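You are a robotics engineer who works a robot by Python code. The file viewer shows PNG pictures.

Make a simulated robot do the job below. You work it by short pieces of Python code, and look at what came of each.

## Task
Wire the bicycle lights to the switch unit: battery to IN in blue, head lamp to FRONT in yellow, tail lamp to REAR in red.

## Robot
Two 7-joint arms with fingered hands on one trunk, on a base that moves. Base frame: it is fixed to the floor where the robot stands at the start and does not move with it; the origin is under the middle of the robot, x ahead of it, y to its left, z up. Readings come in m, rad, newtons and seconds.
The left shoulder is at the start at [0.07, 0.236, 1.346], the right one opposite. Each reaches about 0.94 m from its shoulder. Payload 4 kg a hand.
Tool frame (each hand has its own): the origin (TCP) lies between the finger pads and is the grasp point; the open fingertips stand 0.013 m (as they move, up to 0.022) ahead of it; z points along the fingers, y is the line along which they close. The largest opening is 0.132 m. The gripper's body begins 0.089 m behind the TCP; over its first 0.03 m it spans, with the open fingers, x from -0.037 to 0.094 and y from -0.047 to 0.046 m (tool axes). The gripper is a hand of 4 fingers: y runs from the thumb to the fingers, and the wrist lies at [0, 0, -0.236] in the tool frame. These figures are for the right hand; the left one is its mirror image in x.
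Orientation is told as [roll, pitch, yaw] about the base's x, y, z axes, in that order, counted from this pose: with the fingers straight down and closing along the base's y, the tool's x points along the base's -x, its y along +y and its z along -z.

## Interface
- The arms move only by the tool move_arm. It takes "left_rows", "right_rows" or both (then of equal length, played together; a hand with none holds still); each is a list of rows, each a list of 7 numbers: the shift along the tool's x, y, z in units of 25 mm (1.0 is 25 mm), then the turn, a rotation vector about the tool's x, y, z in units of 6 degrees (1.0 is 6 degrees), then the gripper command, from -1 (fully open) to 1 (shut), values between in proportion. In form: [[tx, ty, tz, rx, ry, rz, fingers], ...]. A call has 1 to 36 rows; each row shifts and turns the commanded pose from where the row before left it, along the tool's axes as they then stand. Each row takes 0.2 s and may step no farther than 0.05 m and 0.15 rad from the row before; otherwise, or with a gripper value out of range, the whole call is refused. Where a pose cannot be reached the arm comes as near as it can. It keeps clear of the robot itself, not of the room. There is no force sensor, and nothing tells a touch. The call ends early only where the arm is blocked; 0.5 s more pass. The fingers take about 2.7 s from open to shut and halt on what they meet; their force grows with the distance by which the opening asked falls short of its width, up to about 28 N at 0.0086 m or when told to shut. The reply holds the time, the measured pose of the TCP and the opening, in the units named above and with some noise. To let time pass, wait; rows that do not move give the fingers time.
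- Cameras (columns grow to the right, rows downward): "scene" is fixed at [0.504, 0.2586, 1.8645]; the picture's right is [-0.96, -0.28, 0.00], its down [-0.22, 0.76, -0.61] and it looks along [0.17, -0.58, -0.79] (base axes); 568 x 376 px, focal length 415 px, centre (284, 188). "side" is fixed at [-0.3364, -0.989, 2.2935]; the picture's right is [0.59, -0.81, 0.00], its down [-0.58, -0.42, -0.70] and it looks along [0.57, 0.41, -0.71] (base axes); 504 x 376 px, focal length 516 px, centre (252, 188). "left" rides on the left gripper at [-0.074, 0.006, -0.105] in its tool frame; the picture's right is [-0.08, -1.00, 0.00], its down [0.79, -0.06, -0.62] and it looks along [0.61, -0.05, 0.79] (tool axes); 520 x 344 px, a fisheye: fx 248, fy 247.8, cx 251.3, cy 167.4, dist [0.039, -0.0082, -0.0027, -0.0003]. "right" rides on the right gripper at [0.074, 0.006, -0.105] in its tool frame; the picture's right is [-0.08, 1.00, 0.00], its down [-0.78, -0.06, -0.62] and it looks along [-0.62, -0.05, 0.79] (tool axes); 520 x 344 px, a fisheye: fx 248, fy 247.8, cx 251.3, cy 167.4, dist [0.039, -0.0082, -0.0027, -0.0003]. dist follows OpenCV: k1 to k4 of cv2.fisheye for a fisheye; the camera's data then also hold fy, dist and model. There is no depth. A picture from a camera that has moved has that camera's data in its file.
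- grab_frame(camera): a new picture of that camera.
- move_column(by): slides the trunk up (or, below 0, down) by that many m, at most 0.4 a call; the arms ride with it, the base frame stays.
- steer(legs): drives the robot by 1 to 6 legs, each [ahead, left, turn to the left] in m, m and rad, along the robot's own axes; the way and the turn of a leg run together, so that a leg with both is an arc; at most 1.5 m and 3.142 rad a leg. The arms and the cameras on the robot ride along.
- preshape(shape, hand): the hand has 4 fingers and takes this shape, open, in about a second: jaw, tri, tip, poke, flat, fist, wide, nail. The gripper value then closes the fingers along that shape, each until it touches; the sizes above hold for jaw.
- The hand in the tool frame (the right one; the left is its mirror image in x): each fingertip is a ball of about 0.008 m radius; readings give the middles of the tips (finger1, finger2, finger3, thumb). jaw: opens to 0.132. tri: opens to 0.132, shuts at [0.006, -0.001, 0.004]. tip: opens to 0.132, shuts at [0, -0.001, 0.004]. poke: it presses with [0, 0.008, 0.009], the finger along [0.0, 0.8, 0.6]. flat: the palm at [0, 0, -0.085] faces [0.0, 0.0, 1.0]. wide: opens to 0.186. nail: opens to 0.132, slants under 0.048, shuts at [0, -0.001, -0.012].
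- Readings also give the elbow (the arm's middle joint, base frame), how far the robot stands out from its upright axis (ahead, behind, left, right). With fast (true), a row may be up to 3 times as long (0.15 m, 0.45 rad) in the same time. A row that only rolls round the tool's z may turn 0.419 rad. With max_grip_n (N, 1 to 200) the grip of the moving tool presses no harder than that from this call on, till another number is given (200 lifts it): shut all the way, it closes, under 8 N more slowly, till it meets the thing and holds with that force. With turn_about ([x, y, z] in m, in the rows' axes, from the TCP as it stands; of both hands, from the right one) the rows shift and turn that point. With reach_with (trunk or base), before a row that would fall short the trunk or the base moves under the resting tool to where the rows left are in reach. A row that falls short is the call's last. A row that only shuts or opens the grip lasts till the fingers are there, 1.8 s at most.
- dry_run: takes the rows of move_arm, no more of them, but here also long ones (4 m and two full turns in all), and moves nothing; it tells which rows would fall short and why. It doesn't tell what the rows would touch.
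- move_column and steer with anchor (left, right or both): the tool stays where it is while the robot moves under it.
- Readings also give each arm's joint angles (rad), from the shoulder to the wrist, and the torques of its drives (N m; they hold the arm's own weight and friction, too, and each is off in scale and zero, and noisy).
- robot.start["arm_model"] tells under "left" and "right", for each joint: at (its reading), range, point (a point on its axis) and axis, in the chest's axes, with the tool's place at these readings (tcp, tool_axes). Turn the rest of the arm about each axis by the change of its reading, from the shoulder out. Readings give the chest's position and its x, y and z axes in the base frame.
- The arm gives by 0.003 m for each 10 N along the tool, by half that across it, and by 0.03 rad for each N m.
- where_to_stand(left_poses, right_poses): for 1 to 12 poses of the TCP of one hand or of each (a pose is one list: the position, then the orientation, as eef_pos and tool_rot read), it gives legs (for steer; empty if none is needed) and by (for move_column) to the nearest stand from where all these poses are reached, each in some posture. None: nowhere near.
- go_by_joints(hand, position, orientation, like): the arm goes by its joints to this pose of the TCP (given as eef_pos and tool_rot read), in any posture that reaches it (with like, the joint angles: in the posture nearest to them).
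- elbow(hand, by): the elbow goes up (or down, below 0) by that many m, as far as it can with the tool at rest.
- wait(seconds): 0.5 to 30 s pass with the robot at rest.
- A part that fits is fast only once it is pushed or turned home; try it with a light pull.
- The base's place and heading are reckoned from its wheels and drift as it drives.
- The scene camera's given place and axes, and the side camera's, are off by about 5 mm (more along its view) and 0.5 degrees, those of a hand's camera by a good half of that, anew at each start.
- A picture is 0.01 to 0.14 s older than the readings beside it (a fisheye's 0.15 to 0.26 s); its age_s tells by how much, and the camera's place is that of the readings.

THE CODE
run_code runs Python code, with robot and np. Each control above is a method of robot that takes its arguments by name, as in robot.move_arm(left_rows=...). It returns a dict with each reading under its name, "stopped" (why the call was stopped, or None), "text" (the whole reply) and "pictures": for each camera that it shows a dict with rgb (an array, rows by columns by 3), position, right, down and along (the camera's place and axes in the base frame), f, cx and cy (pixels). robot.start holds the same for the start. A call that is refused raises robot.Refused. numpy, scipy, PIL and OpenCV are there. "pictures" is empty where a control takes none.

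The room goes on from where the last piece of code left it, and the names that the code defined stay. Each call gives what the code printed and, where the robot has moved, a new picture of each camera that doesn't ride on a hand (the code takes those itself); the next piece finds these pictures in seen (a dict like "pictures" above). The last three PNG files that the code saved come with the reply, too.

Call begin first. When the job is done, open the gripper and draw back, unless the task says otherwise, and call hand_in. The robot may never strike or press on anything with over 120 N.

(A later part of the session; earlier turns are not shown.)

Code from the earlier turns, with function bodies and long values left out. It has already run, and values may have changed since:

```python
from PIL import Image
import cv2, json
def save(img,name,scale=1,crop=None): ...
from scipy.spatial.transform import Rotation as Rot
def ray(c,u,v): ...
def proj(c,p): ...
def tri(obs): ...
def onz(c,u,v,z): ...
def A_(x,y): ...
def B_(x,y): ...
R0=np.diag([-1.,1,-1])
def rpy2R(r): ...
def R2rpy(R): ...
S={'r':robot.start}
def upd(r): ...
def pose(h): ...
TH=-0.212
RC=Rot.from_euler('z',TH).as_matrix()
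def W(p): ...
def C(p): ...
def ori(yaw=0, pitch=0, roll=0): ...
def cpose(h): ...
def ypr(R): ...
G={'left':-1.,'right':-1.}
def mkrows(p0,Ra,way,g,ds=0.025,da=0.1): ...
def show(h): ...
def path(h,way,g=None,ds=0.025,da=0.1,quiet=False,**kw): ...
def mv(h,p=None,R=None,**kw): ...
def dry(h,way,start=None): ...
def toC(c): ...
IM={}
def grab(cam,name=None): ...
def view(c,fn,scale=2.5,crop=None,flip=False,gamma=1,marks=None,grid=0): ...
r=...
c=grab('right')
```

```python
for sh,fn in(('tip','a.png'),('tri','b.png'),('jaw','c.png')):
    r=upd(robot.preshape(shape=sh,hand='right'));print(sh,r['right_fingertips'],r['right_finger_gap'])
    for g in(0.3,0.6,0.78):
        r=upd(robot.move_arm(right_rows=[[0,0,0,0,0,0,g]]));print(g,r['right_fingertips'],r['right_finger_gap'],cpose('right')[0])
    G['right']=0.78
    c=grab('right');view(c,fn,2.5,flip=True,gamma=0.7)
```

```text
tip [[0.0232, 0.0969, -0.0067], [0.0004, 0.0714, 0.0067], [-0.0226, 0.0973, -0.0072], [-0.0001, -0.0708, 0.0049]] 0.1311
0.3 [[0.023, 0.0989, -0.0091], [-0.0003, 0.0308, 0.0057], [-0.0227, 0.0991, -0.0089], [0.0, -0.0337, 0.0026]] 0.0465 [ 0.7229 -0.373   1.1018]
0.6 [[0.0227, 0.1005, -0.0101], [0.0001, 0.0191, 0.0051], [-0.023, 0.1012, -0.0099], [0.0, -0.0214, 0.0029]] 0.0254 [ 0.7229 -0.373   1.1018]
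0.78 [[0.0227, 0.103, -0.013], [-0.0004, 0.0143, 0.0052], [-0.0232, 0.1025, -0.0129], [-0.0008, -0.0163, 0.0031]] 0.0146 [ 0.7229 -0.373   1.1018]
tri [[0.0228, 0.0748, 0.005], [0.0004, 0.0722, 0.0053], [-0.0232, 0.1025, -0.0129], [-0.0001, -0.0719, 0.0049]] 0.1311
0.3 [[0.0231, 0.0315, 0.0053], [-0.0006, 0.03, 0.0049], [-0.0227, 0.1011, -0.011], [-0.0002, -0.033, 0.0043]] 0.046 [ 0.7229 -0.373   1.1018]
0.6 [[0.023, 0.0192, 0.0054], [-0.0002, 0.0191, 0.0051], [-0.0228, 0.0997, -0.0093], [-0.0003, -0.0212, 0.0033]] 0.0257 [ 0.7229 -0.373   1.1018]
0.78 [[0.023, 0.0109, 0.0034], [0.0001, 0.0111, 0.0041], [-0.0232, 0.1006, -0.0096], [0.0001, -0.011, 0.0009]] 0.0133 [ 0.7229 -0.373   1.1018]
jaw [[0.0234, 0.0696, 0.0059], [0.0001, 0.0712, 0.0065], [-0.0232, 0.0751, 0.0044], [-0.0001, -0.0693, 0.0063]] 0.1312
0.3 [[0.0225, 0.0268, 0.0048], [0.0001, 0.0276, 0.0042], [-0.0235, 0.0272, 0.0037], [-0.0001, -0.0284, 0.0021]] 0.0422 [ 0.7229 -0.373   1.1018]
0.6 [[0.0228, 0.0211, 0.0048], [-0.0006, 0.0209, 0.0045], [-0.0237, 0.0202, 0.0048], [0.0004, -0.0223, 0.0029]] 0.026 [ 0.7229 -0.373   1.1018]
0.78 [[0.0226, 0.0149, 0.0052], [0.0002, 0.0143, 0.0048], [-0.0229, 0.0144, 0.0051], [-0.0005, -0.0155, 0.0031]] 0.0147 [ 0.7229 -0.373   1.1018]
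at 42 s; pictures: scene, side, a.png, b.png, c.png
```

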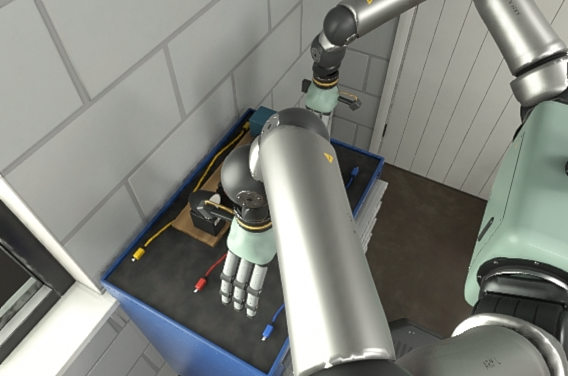

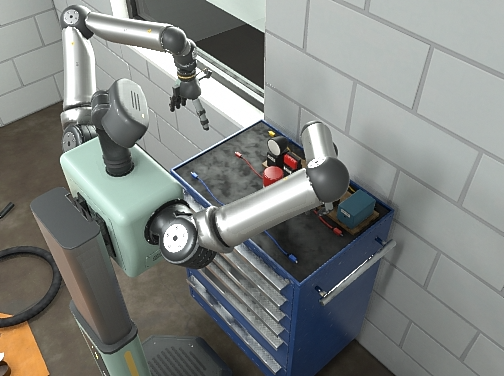

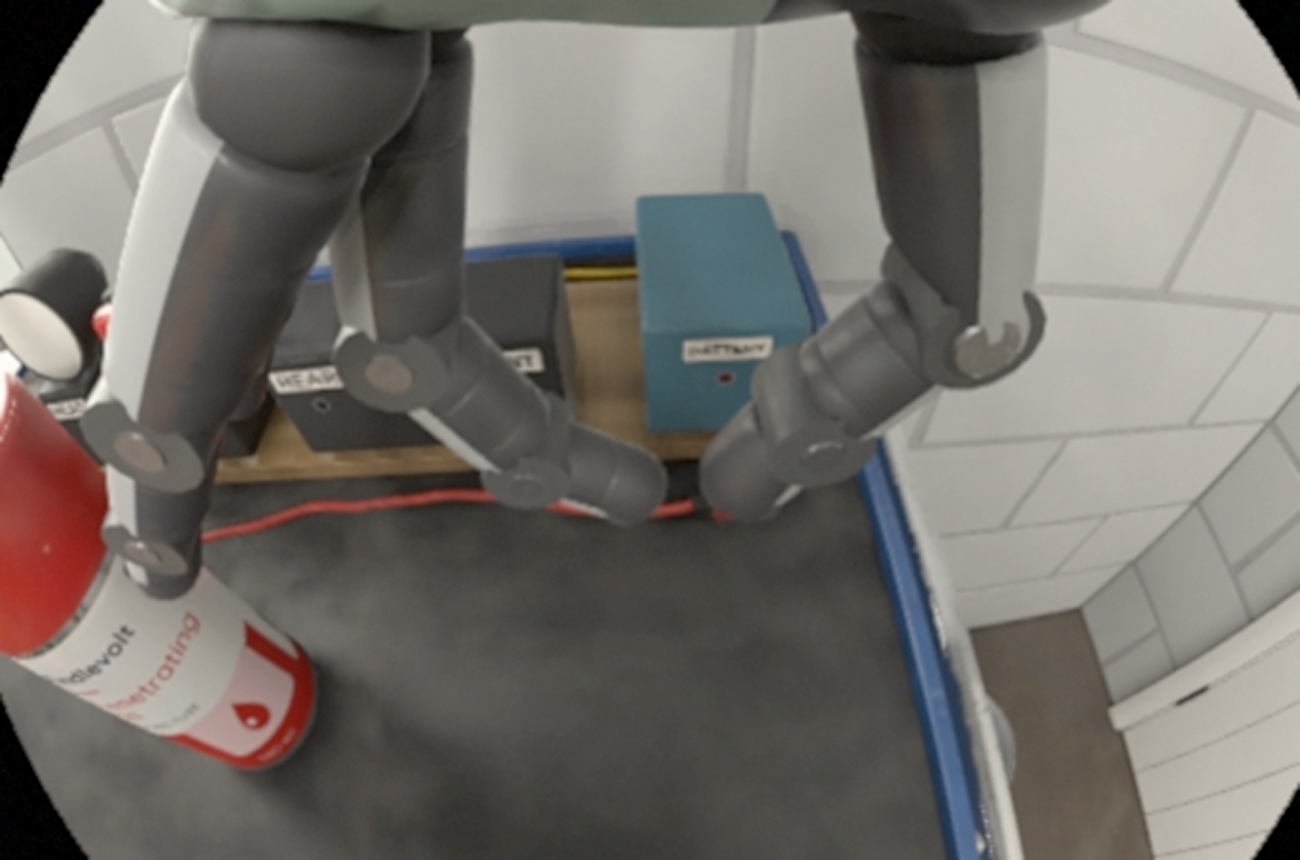

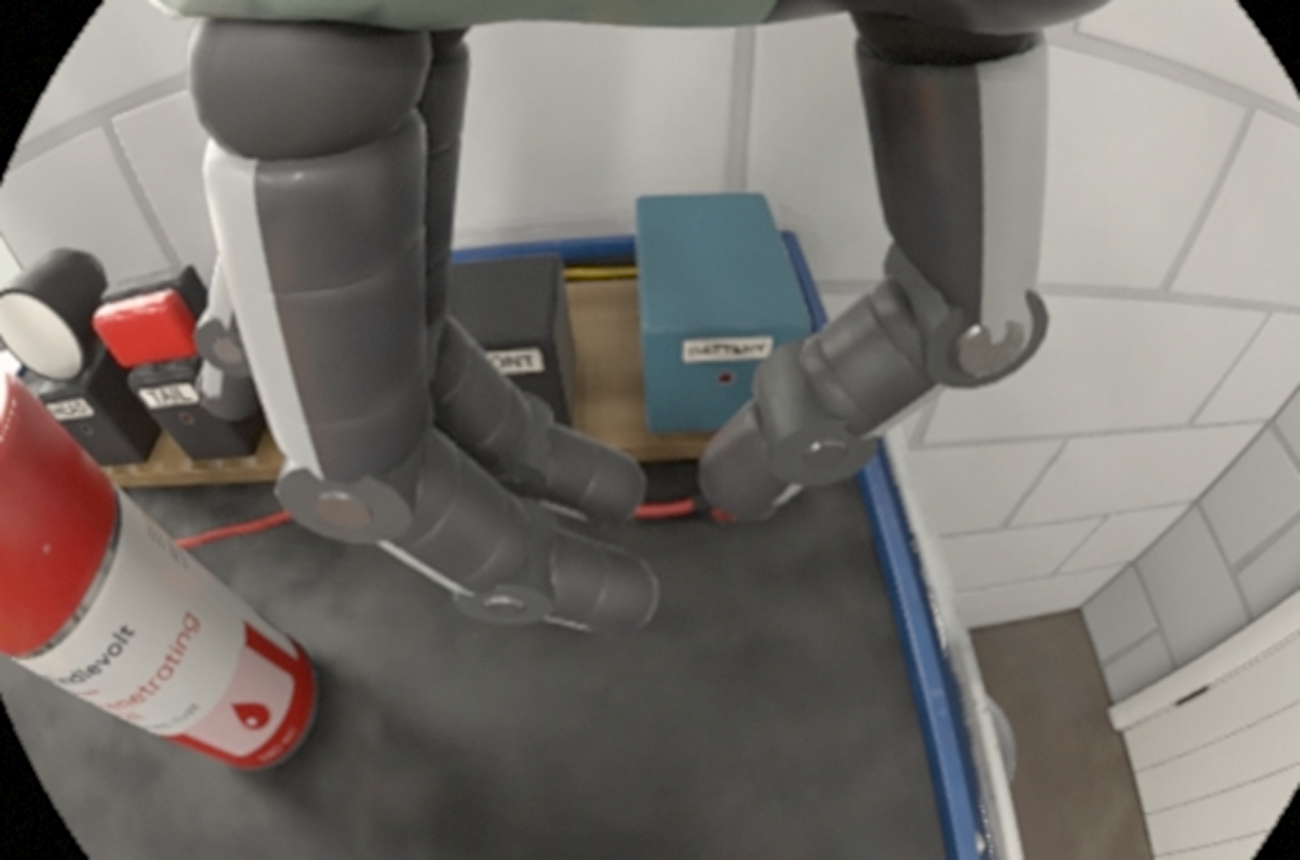

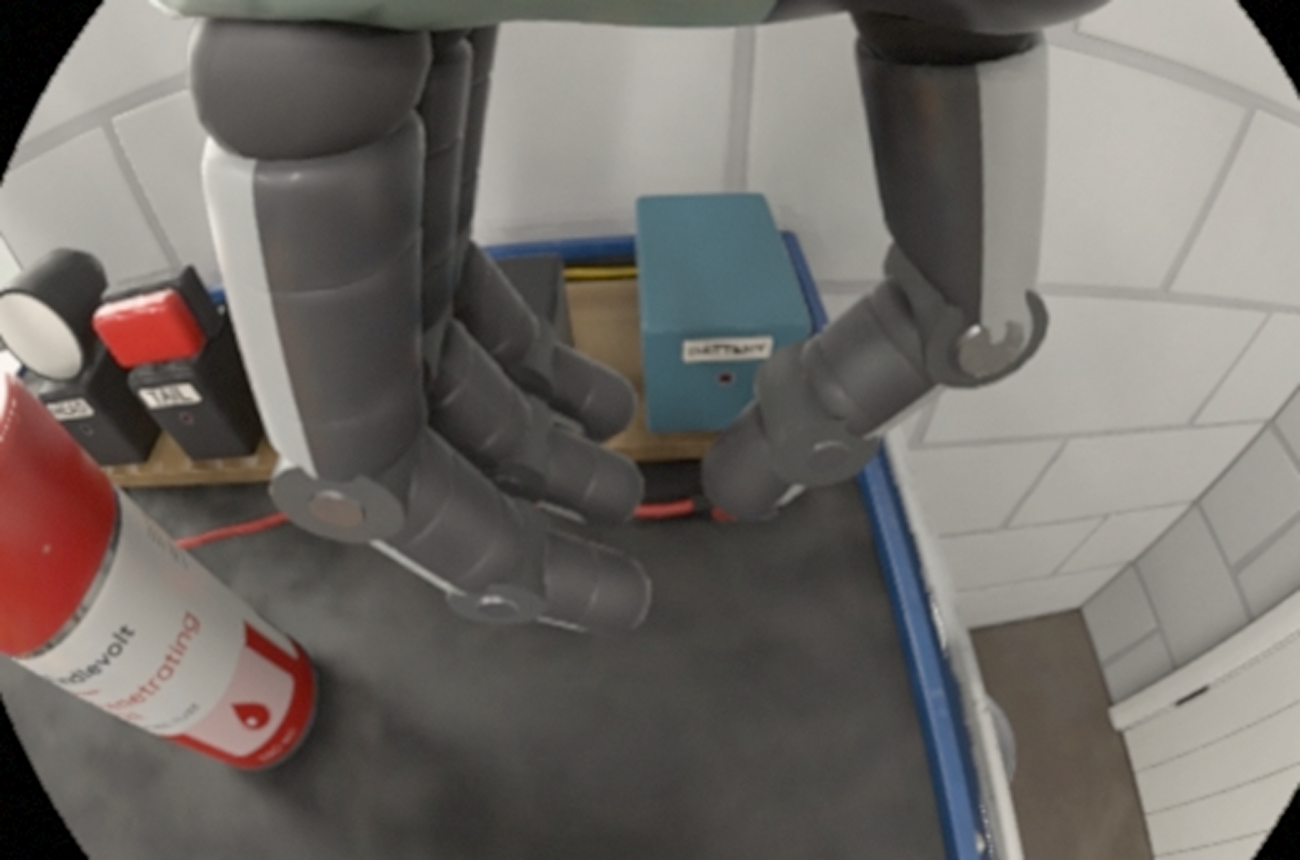

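```python
upd(robot.preshape(shape='wide',hand='right'));G['right']=-1
views=[((0.73,-0.39,1.10),ori(0,0)),((0.77,-0.39,1.08),ori(0,35)),((0.78,-0.38,1.10),ori(30,25)),((0.80,-0.39,1.12),ori(55,15)),((0.78,-0.40,1.11),ori(-25,10)),((0.77,-0.40,1.12),ori(0,20,20))]
dry('right',views)
```

```text
every row is in reach
right fingertips at the last pose, as now bent (base frame): [[0.652, -0.454, 1.153], [0.672, -0.458, 1.162], [0.694, -0.464, 1.169], [0.655, -0.648, 1.098]]
at 43 s; pictures: scene, side
```

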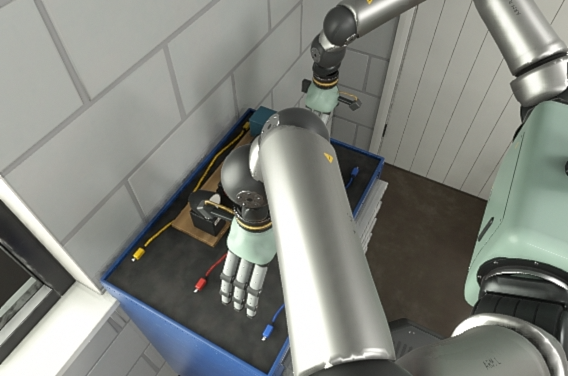

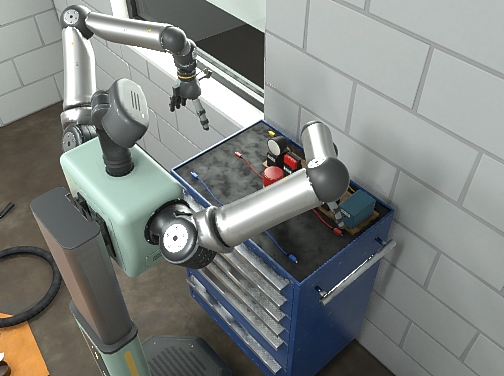

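```python
for i,vw in enumerate(views):
    path('right',[vw]);upd(robot.wait(seconds=0.6));c=grab('right','v%d'%i)
mv('right',(0.74,-0.39,1.14),ori())
def sheet(cs,fn,scale=1.3,cols=2,flip=True,gamma=0.7):
    ims=[cv2.resize((255*(c['rgb']/255.)**gamma).astype(np.uint8)[::-1 if flip else 1,::-1 if flip else 1],None,fx=scale,fy=scale,interpolation=cv2.INTER_CUBIC) for c in cs]
    while len(ims)%cols:ims.append(ims[0]*0)
    Image.fromarray(np.vstack([np.hstack(ims[i:i+cols]) for i in range(0,len(ims),cols)])).save(fn)
sheet([IM['v%d'%i] for i in range(6)],'a.png')
```

```text
right p [ 0.7298 -0.388   1.0987] ypr [ 0.  -0.3 -0.1] gap 0.1845 q [-0.935, 2.546, 0.817, 1.763, -1.117, 0.438, 1.072] elb [ 0.506 -0.554  1.506]
   err mm [-0.2  2.  -1.3] deg 0.29
right p [ 0.7673 -0.3895  1.0793] ypr [-0.1 34.8 -0. ] gap 0.1845 q [-0.955, 2.342, 0.77, 2.145, -0.859, -0.396, 1.199] elb [ 0.477 -0.613  1.48 ]
   err mm [-2.7  0.5 -0.7] deg 0.23
right p [ 0.7818 -0.3821  1.0991] ypr [30.  25.  -0.1] gap 0.1846 q [-0.89, 2.313, 0.742, 1.937, -0.75, 0.091, 0.543] elb [ 0.461 -0.622  1.485]
   err mm [ 1.8 -2.1 -0.9] deg 0.06
right p [ 0.8    -0.3876  1.1199] ypr [55.3 15.1 -0.1] gap 0.1846 q [-0.881, 2.494, 0.691, 1.651, -0.808, 0.496, 0.059] elb [ 0.491 -0.571  1.511]
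   err mm [-0.   2.4 -0.1] deg 0.34
right p [ 0.7796 -0.4     1.1103] ypr [-25.3  10.    0.2] gap 0.1846 q [-0.955, 2.559, 0.853, 1.716, -1.134, 0.272, 1.491] elb [ 0.511 -0.552  1.502]
   err mm [-0.4 -0.   0.3] deg 0.29
right p [ 0.7691 -0.4004  1.1199] ypr [-0.1 20.  20.1] gap 0.1846 q [-0.867, 2.154, 0.778, 1.913, -0.773, 0.248, 0.895] elb [ 0.427 -0.657  1.466]
   err mm [-0.9 -0.4 -0.1] deg 0.13
right p [ 0.74   -0.3902  1.1407] ypr [-0.4 -0.1  0.1] gap 0.1846 q [-0.885, 2.555, 0.852, 1.705, -1.199, 0.511, 1.016] elb [ 0.5   -0.552  1.518]
   err mm [-0.  -0.2  0.7] deg 0.42
at 60 s; pictures: scene, side, a.png
```

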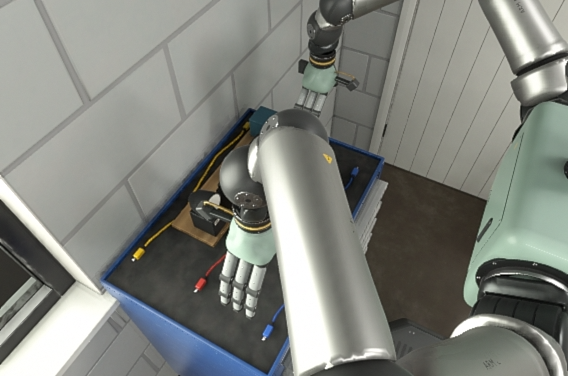

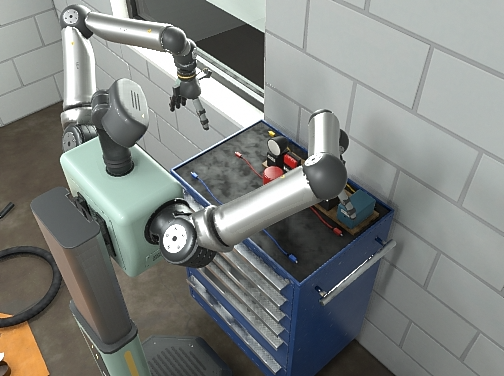

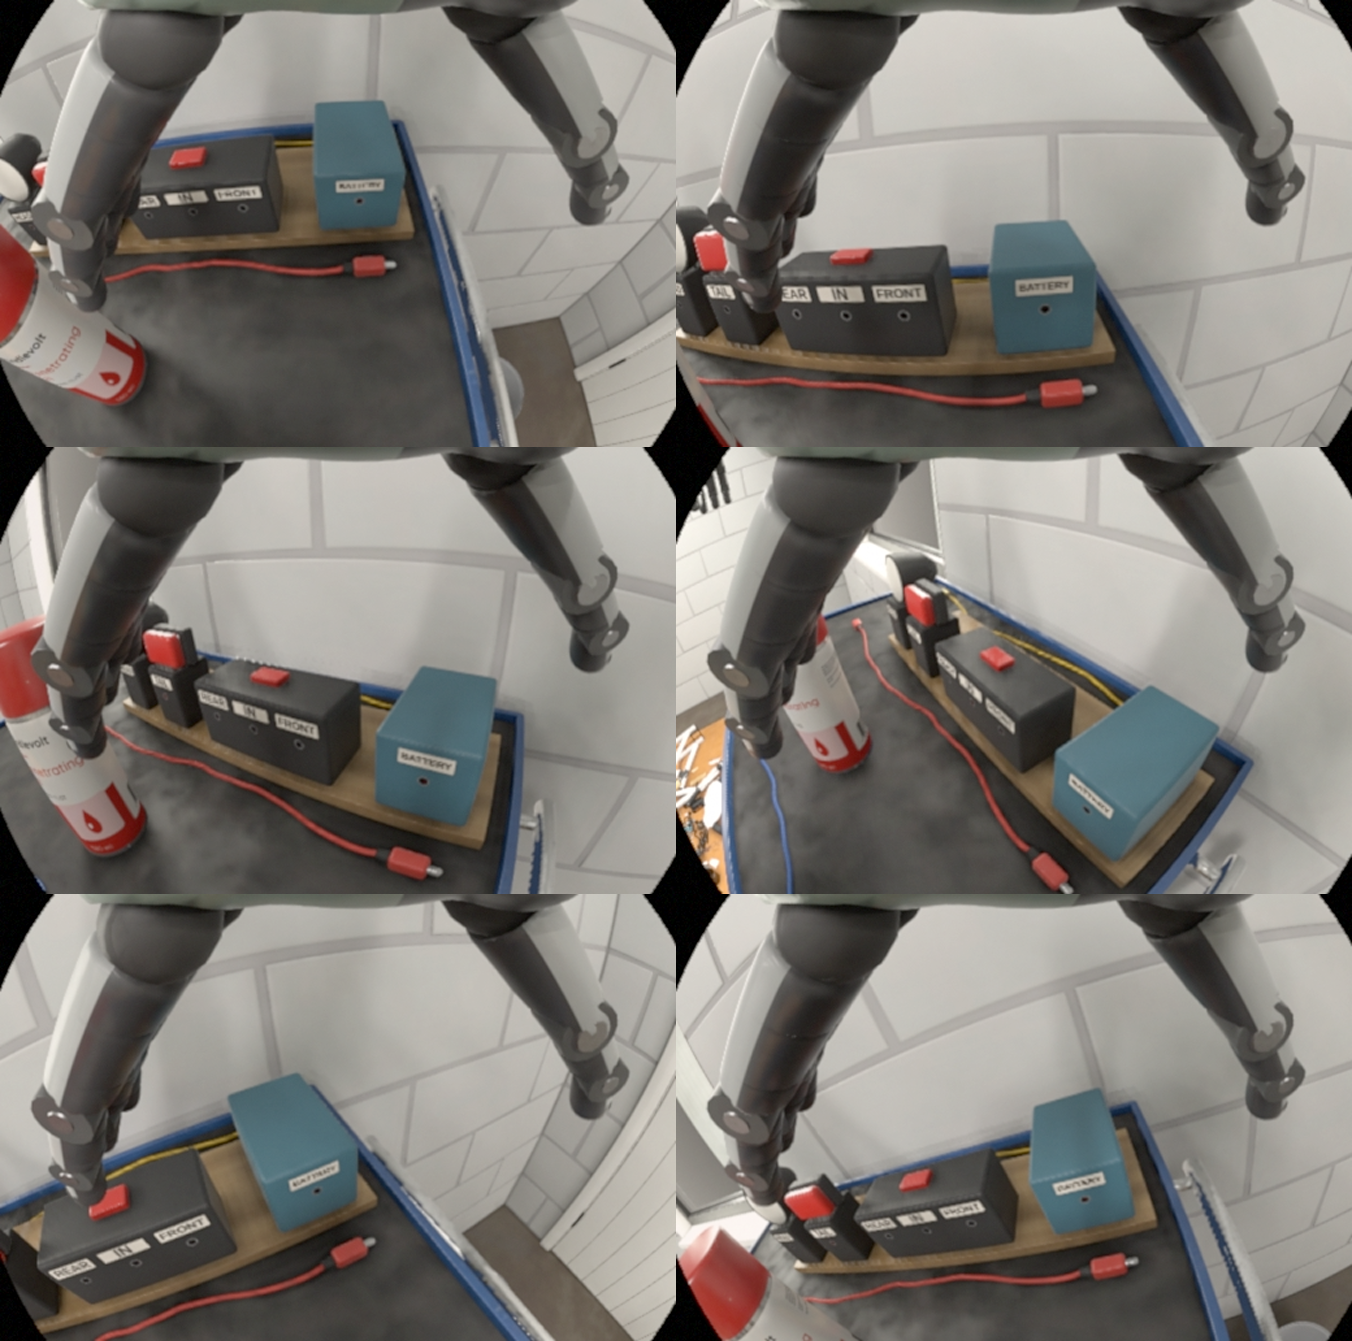

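```python
from scipy.optimize import least_squares
from scipy import ndimage as ndi
def shpx(i,x,y,scale=1.3,cols=2):
    w=int(round(520*scale));h=int(round(344*scale))
    x-= (i%cols)*w; y-=(i//cols)*h
    return 519-((x+.5)/scale-.5),343-((y+.5)/scale-.5)
def darkc(c,u,v,rad=2.5):
    g=c['rgb'].astype(float).mean(2)
    d=ndi.gaussian_filter(g,1.8)-ndi.gaussian_filter(g,0.8)
    us=np.arange(-rad,rad+.01,.05);U,V=np.meshgrid(u+us,v+us)
    val=ndi.map_coordinates(d,[V,U],order=3);k=np.unravel_index(val.argmax(),val.shape)
    return U[k],V[k]
def redc(c,u,v,col='red',rad=22):
    a=c['rgb'].astype(float)
    s={'red':a[...,0]-a[...,1],'blue':a[...,2]-a[...,0],'yellow':a[...,1]-a[...,2]}[col]
    x0=int(max(0,u-rad));y0=int(max(0,v-rad));w=s[y0:int(v+rad),x0:int(u+rad)]
    m=w>0.5*np.percentile(w[w>0.3*w.max()],60);l,n=ndi.label(m);k=l[int(round(v))-y0,int(round(u))-x0];m=l==k
    yy,xx=np.nonzero(m);return xx.mean()+x0,yy.mean()+y0
raw={'BAT':[(359,201),(1044,309),(422,781),(1087,809),(317,1190),(1085,1199)],
'FRONT':[(242,208),(903,315),(299,744),(1000,730),(191,1241),(971,1222)],
'IN':[(192,211),(846,315),(254,729),None,(135,1263),(927,1231)],
'REAR':[(148,215),(796,314),(217,716),None,(85,1280),(888,1236)],
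'redR':[(369,266),(1061,393),(409,864),None,(349,1252),(1108,1266)],
'sw':[(188,157),(851,256),(269,676),(996,658),None,(914,1181)]}
OBS=[]
for k,l in raw.items():
    for i,xy in enumerate(l):
        if xy is None:continue
        c=IM['v%d'%i];u,v=shpx(i,*xy)
        u2,v2=redc(c,u,v) if k in('redR','sw') else darkc(c,u,v,1.5)
        OBS.append((k,'v%d'%i,u2,v2))
for k in raw:
    print(k,*tri([(IM[n],u,v) for kk,n,u,v in OBS if kk==k]))
CAL={'right':np.zeros(6),'left':np.zeros(6)}
def cal(c,x=None):
    h=c['cam']
    if h not in CAL: return c
    if x is None:x=CAL[h]
    raw=c.get('raw') or {k:c[k] for k in('position','right','down','along')}
    p,R=c['poses'][h];d=dict(c);d['raw']=raw
    Rw=Rot.from_rotvec(R@x[3:]).as_matrix()
    d['position']=raw['position']+R@x[:3]
    for k in('right','down','along'):d[k]=Rw@raw[k]
    return d
def ba(OBS,h='right'):
    names=sorted({o[0] for o in OBS})
    p0=np.array([tri([(IM[n],u,v) for kk,n,u,v in OBS if kk==k])[0] for k in names])
    def f(x):
        P=x[6:].reshape(-1,3);cs={n:cal(IM[n],x[:6]) for n in {o[1] for o in OBS}}
        r=[(proj(cs[n],P[names.index(k)])-(u,v))/0.4 for k,n,u,v in OBS]
        return np.r_[np.concatenate(r),x[:3]/0.003,x[3:6]/0.005]
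    s=least_squares(f,np.r_[np.zeros(6),p0.ravel()],x_scale=0.001)
    cov=np.linalg.inv(s.jac.T@s.jac);print('cal',s.x[:6]*1000,'sd',np.sqrt(np.diag(cov))[:6]*1000)
    res=s.fun[:-6].reshape(-1,2)*0.4;print('rms px',np.sqrt((res**2).mean()))
    return s.x[:6],dict(zip(names,s.x[6:].reshape(-1,3))),res
x,PT,res=ba(OBS);print(PT)
for o,r in zip(OBS,res):print(o[:2],r.round(2))
```

```text
BAT [ 0.8371 -0.4054  1.0044] [0.0017 0.0005 0.0006 0.0008 0.0012 0.0012]
FRONT [ 0.839  -0.3052  1.0032] [0.002  0.0005 0.0002 0.001  0.0013 0.0015]
IN [ 0.8392 -0.258   1.0032] [0.0023 0.0006 0.0002 0.0016 0.0011]
REAR [ 0.8396 -0.2104  1.0029] [0.0024 0.0009 0.0004 0.0018 0.0013]
redR [ 0.8007 -0.4115  0.9589] [0.002  0.0005 0.0003 0.0014 0.001 ]
sw [ 0.8684 -0.2596  1.0404] [0.0019 0.0015 0.0004 0.0001 0.0013]
cal [ -2.6437   2.1717   4.096    6.2597   0.2564 -12.2413] sd [0.6823 0.7857 0.6904 2.936  2.4568 2.0647]
rms px 0.38404590057366733
{'BAT': array([ 0.836 , -0.4026,  1.0065]), 'FRONT': array([ 0.8368, -0.3053,  1.0047]), 'IN': array([ 0.8373, -0.2589,  1.0036]), 'REAR': array([ 0.8376, -0.2122,  1.0025]), 'redR': array([ 0.801 , -0.4094,  0.9619]), 'sw': array([ 0.8656, -0.2595,  1.0399])}
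('BAT', 'v0') [ 0.08 -0.08]
('BAT', 'v1') [0.77 0.32]
('BAT', 'v2') [-0.49 -0.75]
('BAT', 'v3') [-0.    1.16]
('BAT', 'v4') [-0.65 -0.22]
('BAT', 'v5') [-0.49 -0.1 ]
('FRONT', 'v0') [0.56 0.26]
('FRONT', 'v1') [0.17 0.17]
('FRONT', 'v2') [ 0.   -0.02]
('FRONT', 'v3') [-0.21 -0.98]
('FRONT', 'v4') [-0.2   0.05]
('FRONT', 'v5') [0.27 0.22]
('IN', 'v0') [0.59 0.07]
('IN', 'v1') [0.16 0.14]
('IN', 'v2') [-0.2  -0.25]
('IN', 'v4') [-0.39  0.16]
('IN', 'v5') [-0.03 -0.05]
('REAR', 'v0') [ 0.53 -0.03]
('REAR', 'v1') [ 0.16 -0.11]
('REAR', 'v2') [-0.13  0.09]
('REAR', 'v4') [-0.57  0.21]
('REAR', 'v5') [0.11 0.05]
('redR', 'v0') [ 0.28 -0.06]
('redR', 'v1') [0.74 0.26]
('redR', 'v2') [-0.08 -0.08]
('redR', 'v4') [-0.41  0.21]
('redR', 'v5') [-0.58 -0.21]
('sw', 'v0') [ 0.42 -0.28]
('sw', 'v1') [-0.27  0.68]
('sw', 'v2') [ 0.18 -0.46]
('sw', 'v3') [-0.57 -0.29]
('sw', 'v5') [ 0.31 -0.09]
at 60 s; pictures: none, as the robot has not moved
```

```python
CAL['right']=x*np.array([1,1,1,1,1,0.6])
def ortho(c,o,ax,ay,nx,ny,res=0.0002,gamma=0.7):
    c=cal(c)
    xs=(np.arange(nx)-(nx-1)/2)*res;ys=(np.arange(ny)-(ny-1)/2)*res
    X,Y=np.meshgrid(xs,ys);Pw=np.asarray(o)+X[...,None]*np.asarray(ax,float)+Y[...,None]*np.asarray(ay,float)
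    uv=proj(c,Pw).astype(np.float32)
    a=cv2.remap(c['rgb'],uv[...,0],uv[...,1],cv2.INTER_CUBIC)
    return (255*(a/255.)**gamma).astype(np.uint8)
def ticks(a,step):
    a=a.copy();H,Wd=a.shape[:2];cx=(Wd-1)/2;cy=(H-1)/2
    for i in range(-50,51):
        for j in range(-50,51):
            x=int(round(cx+i*step));y=int(round(cy+j*step))
            if 0<=x<Wd and 0<=y<H: cv2.circle(a,(x,y),2 if (i==0 and j==0) else 1,(0,255,0),-1)
    return a
ims=[ticks(ortho(IM[n],PT['redR'],(0,-1,0),(-1,0,0),650,330,0.0001),50) for n in('v0','v1','v2','v4')]
ims2=[ticks(ortho(IM['v1'],PT[n],(0,-1,0),(0,0,-1),650,330,0.0001),50) for n in('BAT','FRONT')]
Image.fromarray(np.vstack([np.hstack(ims[:2]),np.hstack(ims[2:]),np.hstack(ims2)])).save('a.png')
a=ticks(ortho(IM['r1'],(0.8,-0.25,0.96),(0,-1,0),(-1,0,0),1200,1000,0.0005),100);Image.fromarray(a).save('b.png')
```

```text
at 60 s; pictures: a.png, b.png
```

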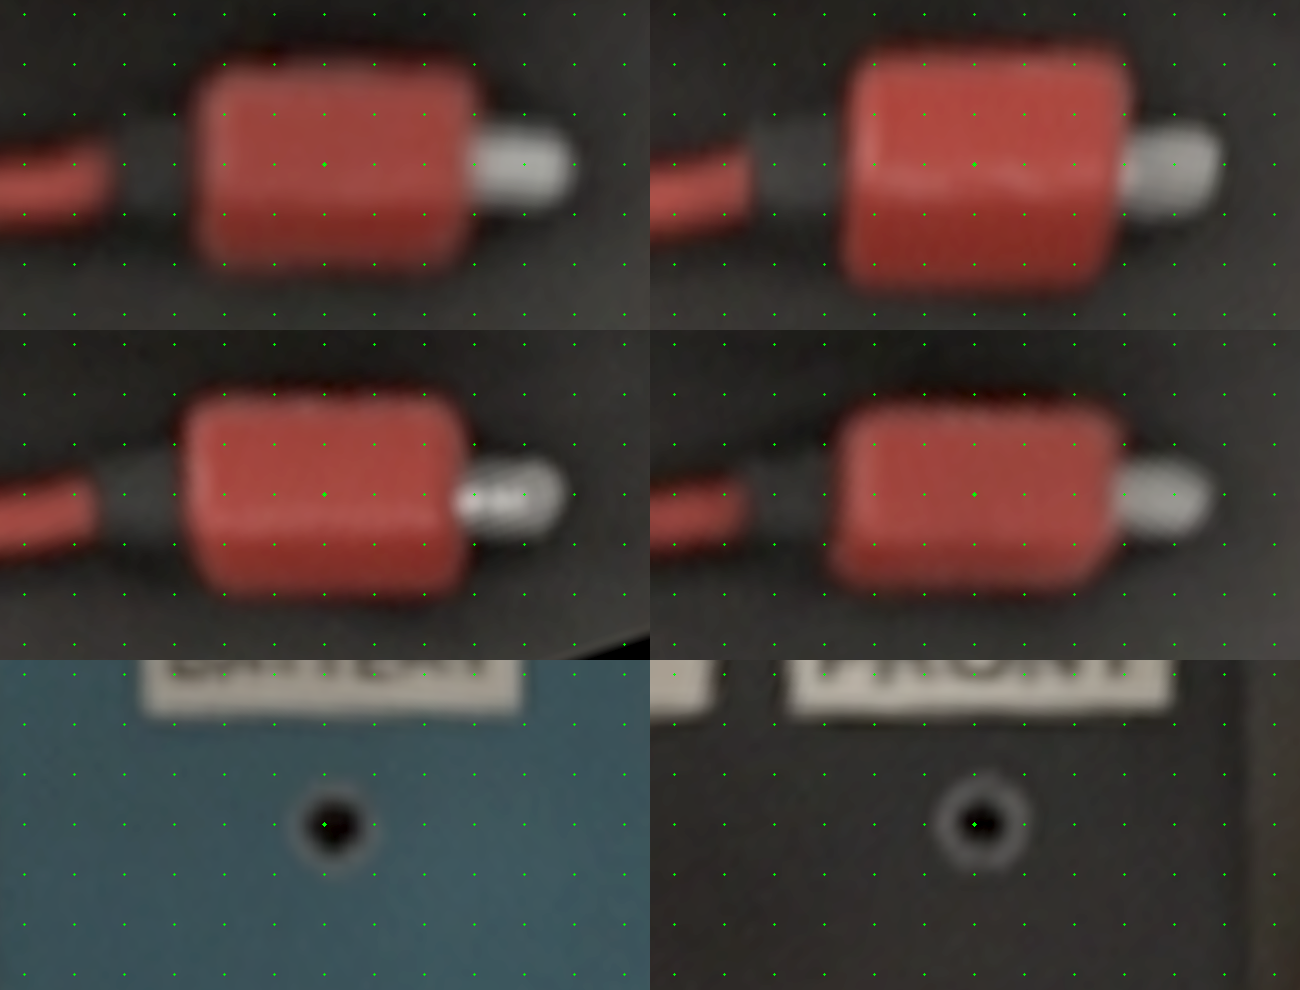

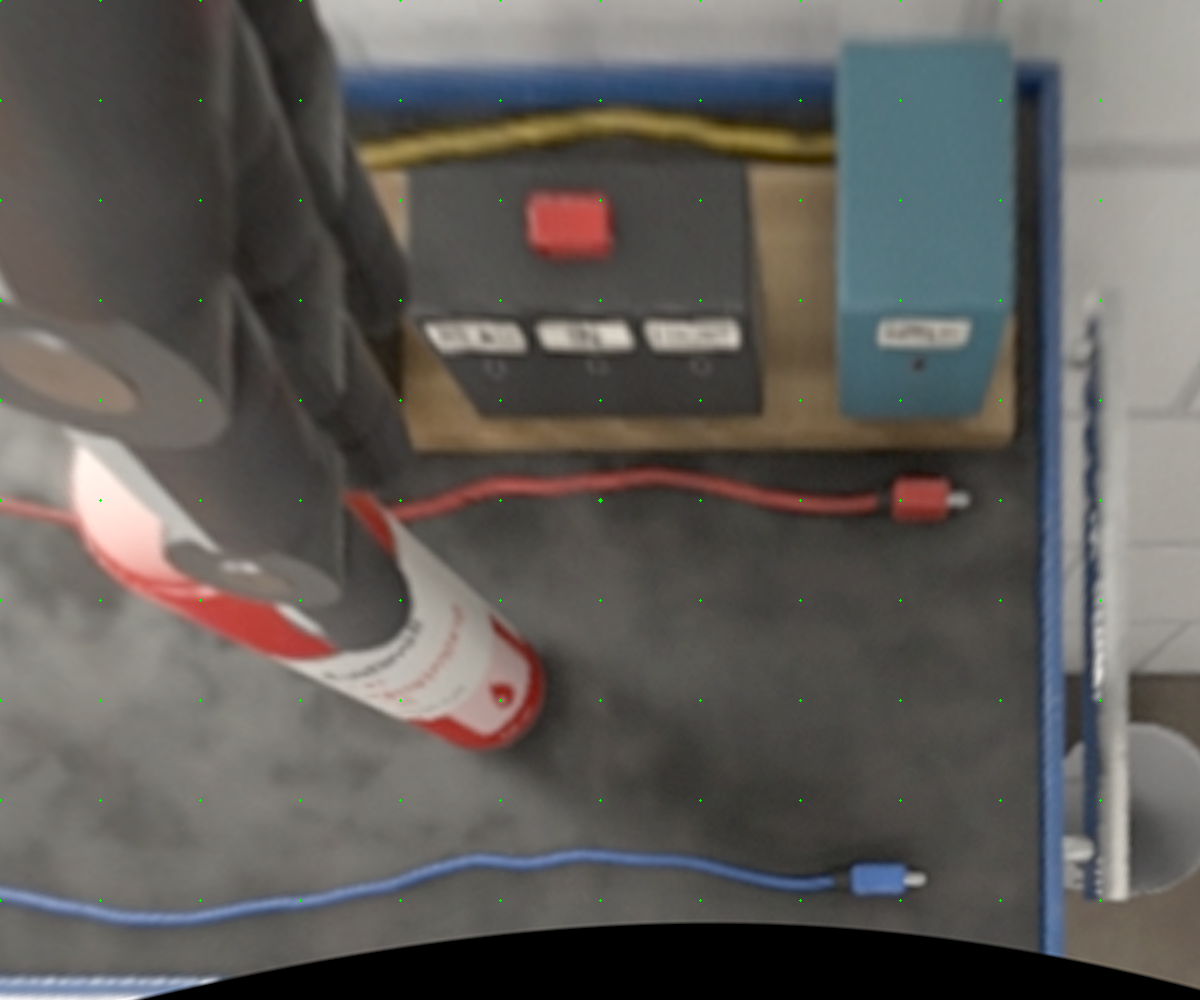

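```python
mv('right',(0.66,-0.42,1.2),ori(0,10))
way=[((0.68,0.1,1.2),ori(60)),((0.72,0.1,1.18),ori(120)),((0.78,0.1,1.15),ori(180))]
dry('left',way)
```

```text
right p [ 0.6597 -0.4234  1.1996] ypr [ 0.3 10.  -0.3] gap 0.1846 q [-0.571, 2.279, 0.846, 2.147, -1.257, 0.387, 1.154] elb [ 0.403 -0.626  1.538]
   err mm [-0.3 -3.4 -0.4] deg 0.41
every row is in reach
left fingertips at the last pose, as now bent (base frame): [[0.744, -0.135, 1.148], [0.766, -0.14, 1.148], [0.789, -0.145, 1.148], [0.798, 0.006, 1.148]]
at 61 s; pictures: scene, side
```

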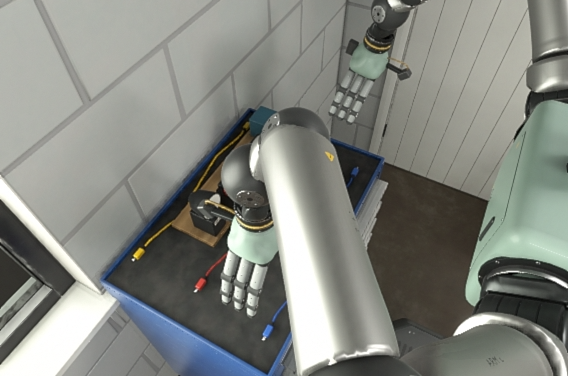

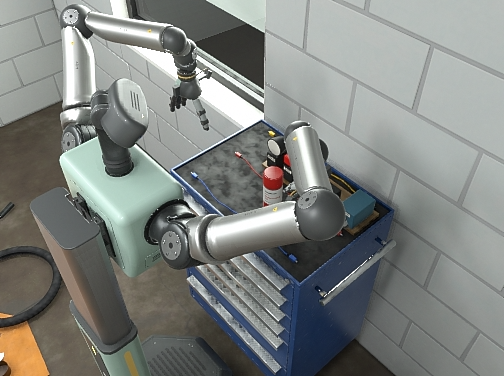

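```python
def oriL(yaw=0,pitch=0,roll=0): return ori(yaw,pitch,roll)@np.diag([-1.,-1,1])
path('left',[((0.68,0.1,1.2),ori(60)),((0.72,0.1,1.18),ori(100))]);upd(robot.wait(seconds=0.5));grab('left','l0')
path('left',[((0.78,0.1,1.15),oriL())]);upd(robot.wait(seconds=0.5));grab('left','l1')
path('left',[((0.88,0.1,1.10),oriL())]);upd(robot.wait(seconds=0.5));grab('left','l2')
i0=view(IM['l0'],'a.png',2.5,flip=True,gamma=0.8);i1=view(IM['l1'],'b.png',2.5,flip=True,gamma=0.8);i2=view(IM['l2'],'c.png',2.5,flip=True,gamma=0.8)
```

```text
left p [0.7184 0.0993 1.1819] ypr [100.    0.2  -0.1] gap 0.1316 q [2.304, 0.628, -2.19, 1.758, -1.323, 0.532, -0.386] elb [0.485 0.277 1.531]
   err mm [-1.6 -0.7  1.9] deg 0.21
left p [0.781  0.0991 1.15  ] ypr [-180.    -0.     0.2] gap 0.1316 q [2.162, 0.51, -2.211, 1.48, -1.293, 0.534, 0.874] elb [0.522 0.242 1.504]
   err mm [ 1.  -0.9  0. ] deg 0.17
left p [0.8807 0.0993 1.0986] ypr [-179.7   -0.2    0.4] gap 0.1316 q [1.927, 0.222, -2.358, 0.862, -1.23, 0.716, 0.632] elb [0.579 0.144 1.441]
   err mm [ 0.7 -0.7 -1.4] deg 0.5
at 72 s; pictures: scene, side, a.png, b.png, c.png
```

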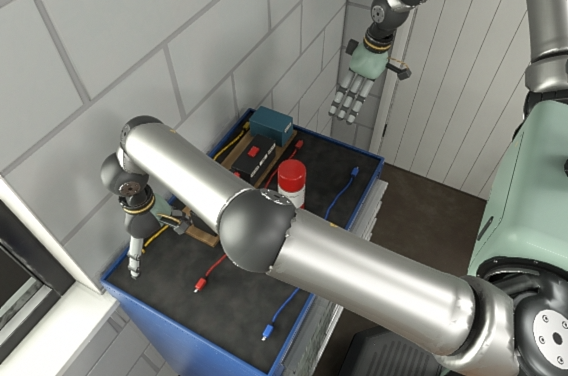

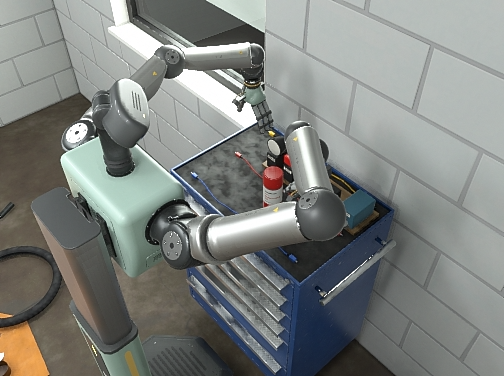

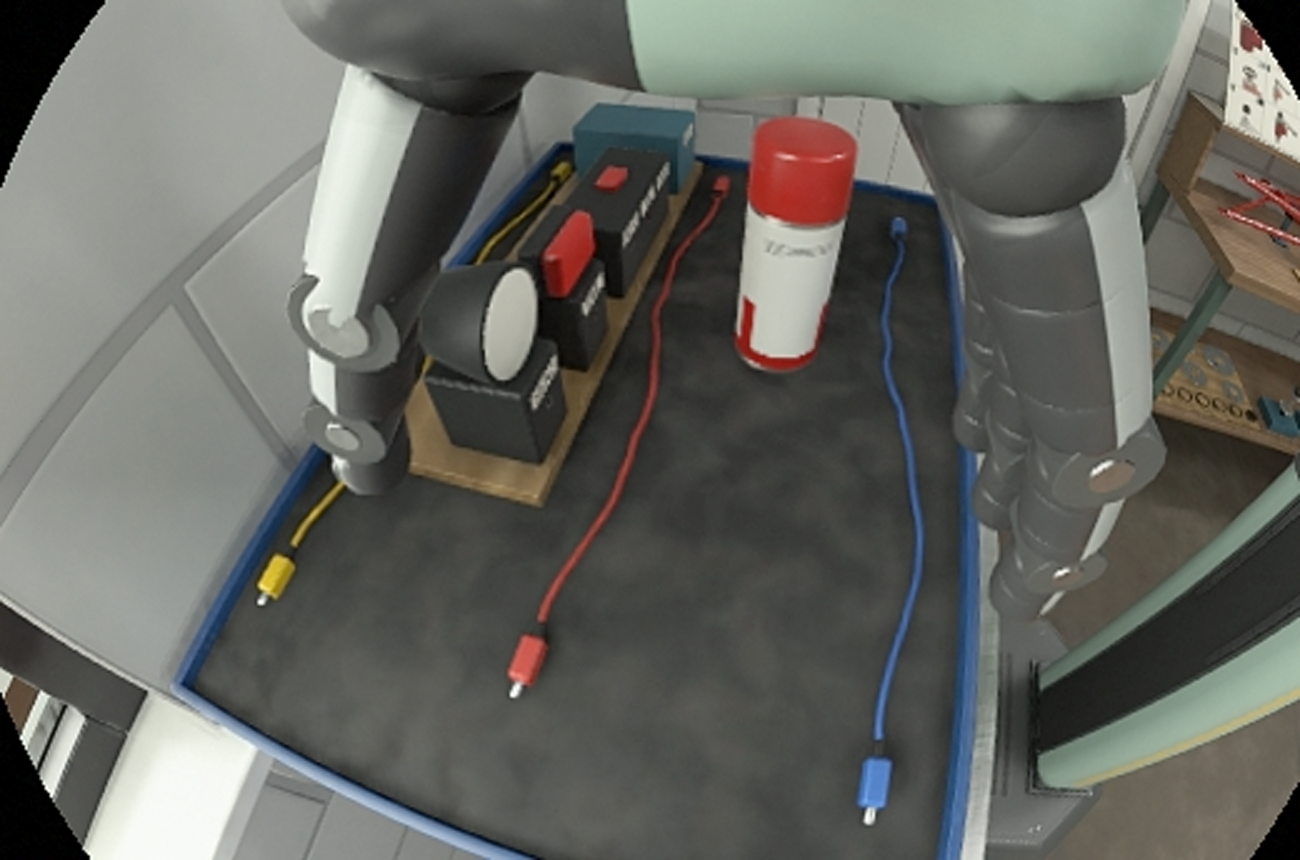

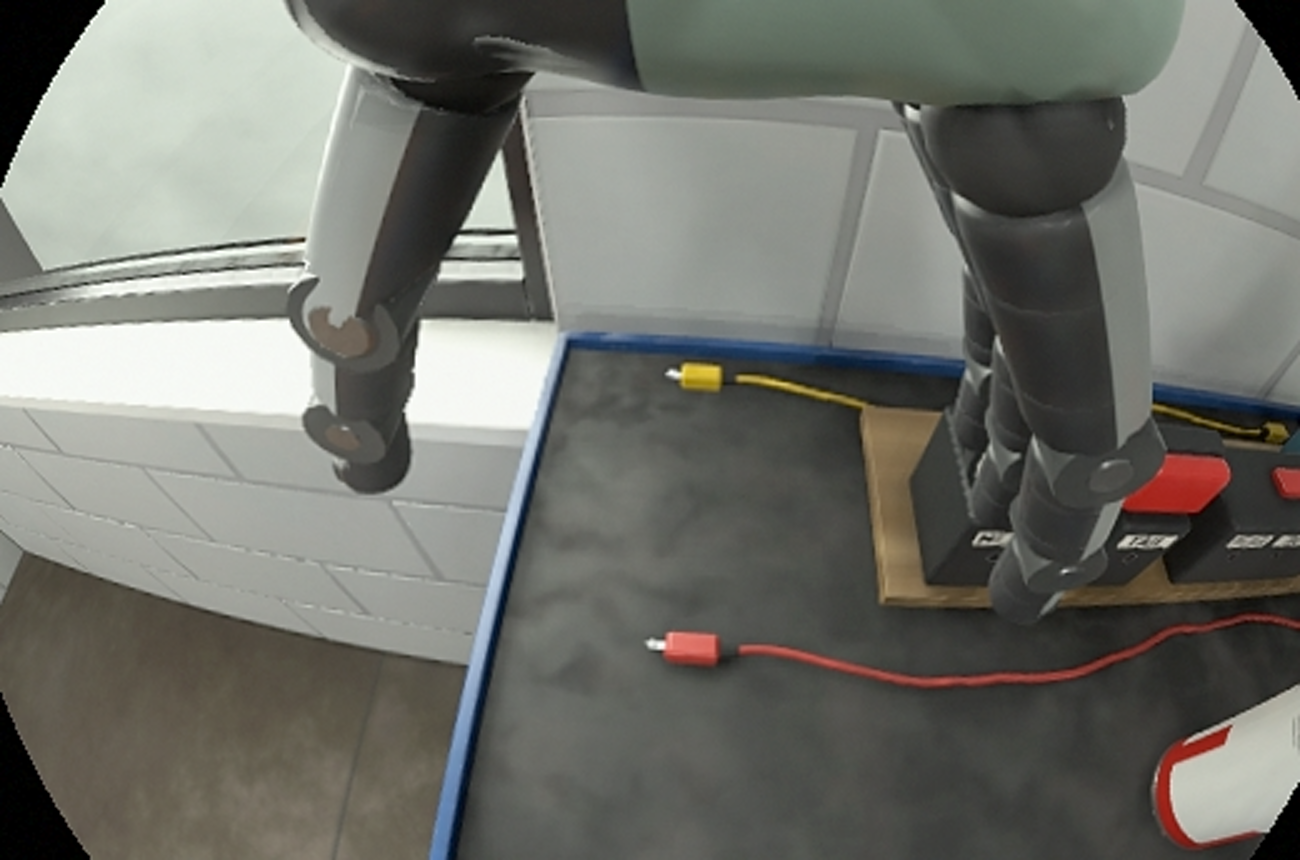

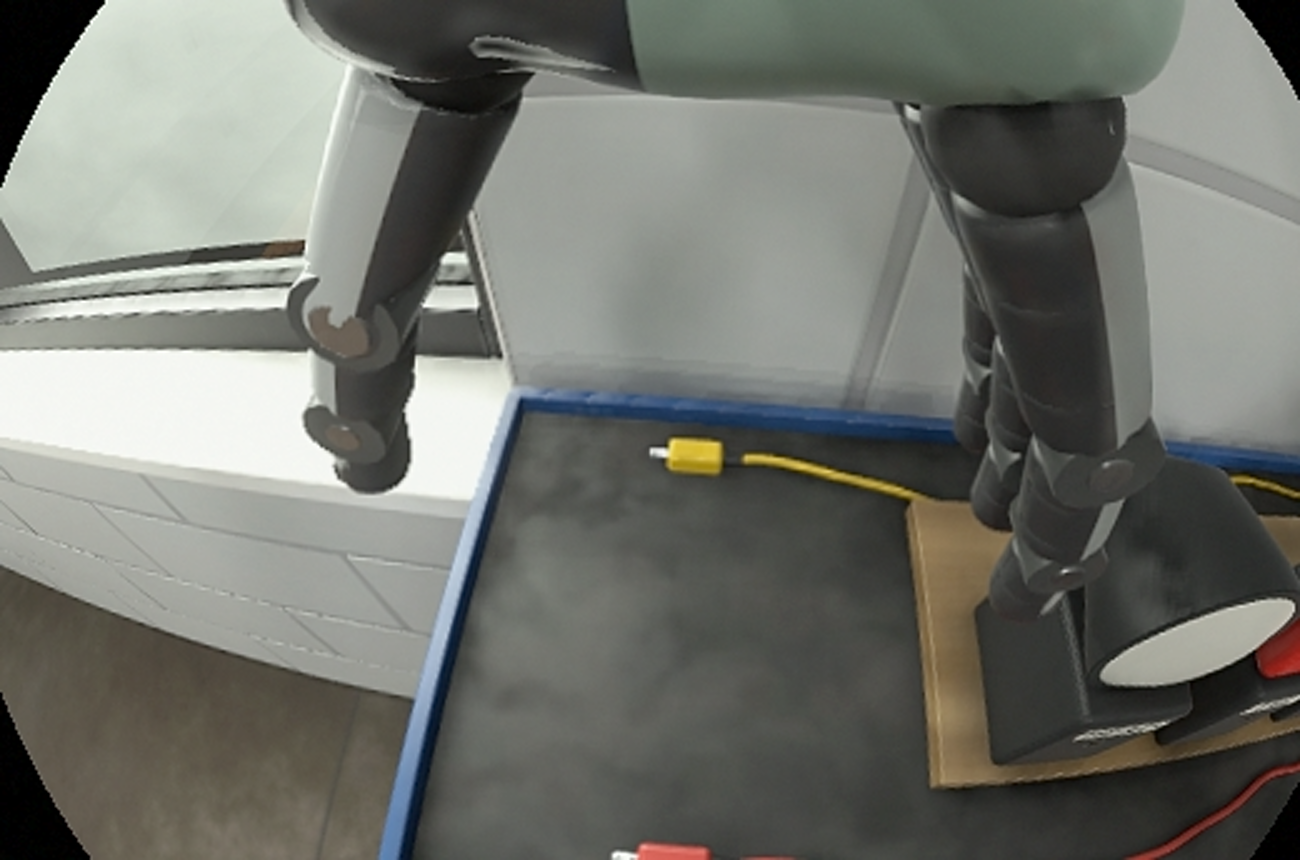

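```python
def T(*obs):
    p,e=tri([(cal(c),u,v) for c,u,v in obs]);return p,e*1000
print('yelL',*T(i0(276,577),i1(701,377),i2(694,457)))
print('redL',*T(i0(528,659),i1(691,649)))
print('rim corner top',*T(i0(173,687),i1(564,335),i2(513,389)))
print('board FL top',*T(i0(541,497),i1(881,597),i2(931,781)))
print('board RL top',*T(i1(863,407),i2(910,501)))
print('yelR',*T(i0(561,172),i1(1275,432)))
print('blueL',onz(*i0(874,782),0.961))
print('wall joint',*T(i0(291,463),i1(824,345),i2(853,405)))
for n in('l0','l1','l2'):
    pass
a=ticks(ortho(IM['l2'],(0.9,0.05,0.96),(0,-1,0),(-1,0,0),1000,800,0.0004),25);Image.fromarray(a).save('a.png')
a=ticks(ortho(IM['l0'],(0.8,-0.1,0.96),(0,-1,0),(-1,0,0),1300,1000,0.0005),100);Image.fromarray(a).save('b.png')
```

```text
yelL [0.985  0.0948 0.9642] [4.6597 2.9023 1.79  ]
redL [0.801  0.0915 0.9719] [3.7255 3.7255]
rim corner top [1.0181 0.1919 0.967 ] [4.5099 1.9832 3.0458]
board FL top [ 0.8359 -0.008   0.964 ] [6.8554 3.9509 3.0232]
board RL top [ 0.9643 -0.0079  0.972 ] [0.4114 0.4114]
yelR [ 0.9166 -0.2905  1.0328] [1.9142 1.9142]
blueL [0.6071 0.1127 0.961 ]
wall joint [1.0378 0.0075 0.9529] [2.7599 1.8099 1.4422]
at 72 s; pictures: a.png, b.png
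```

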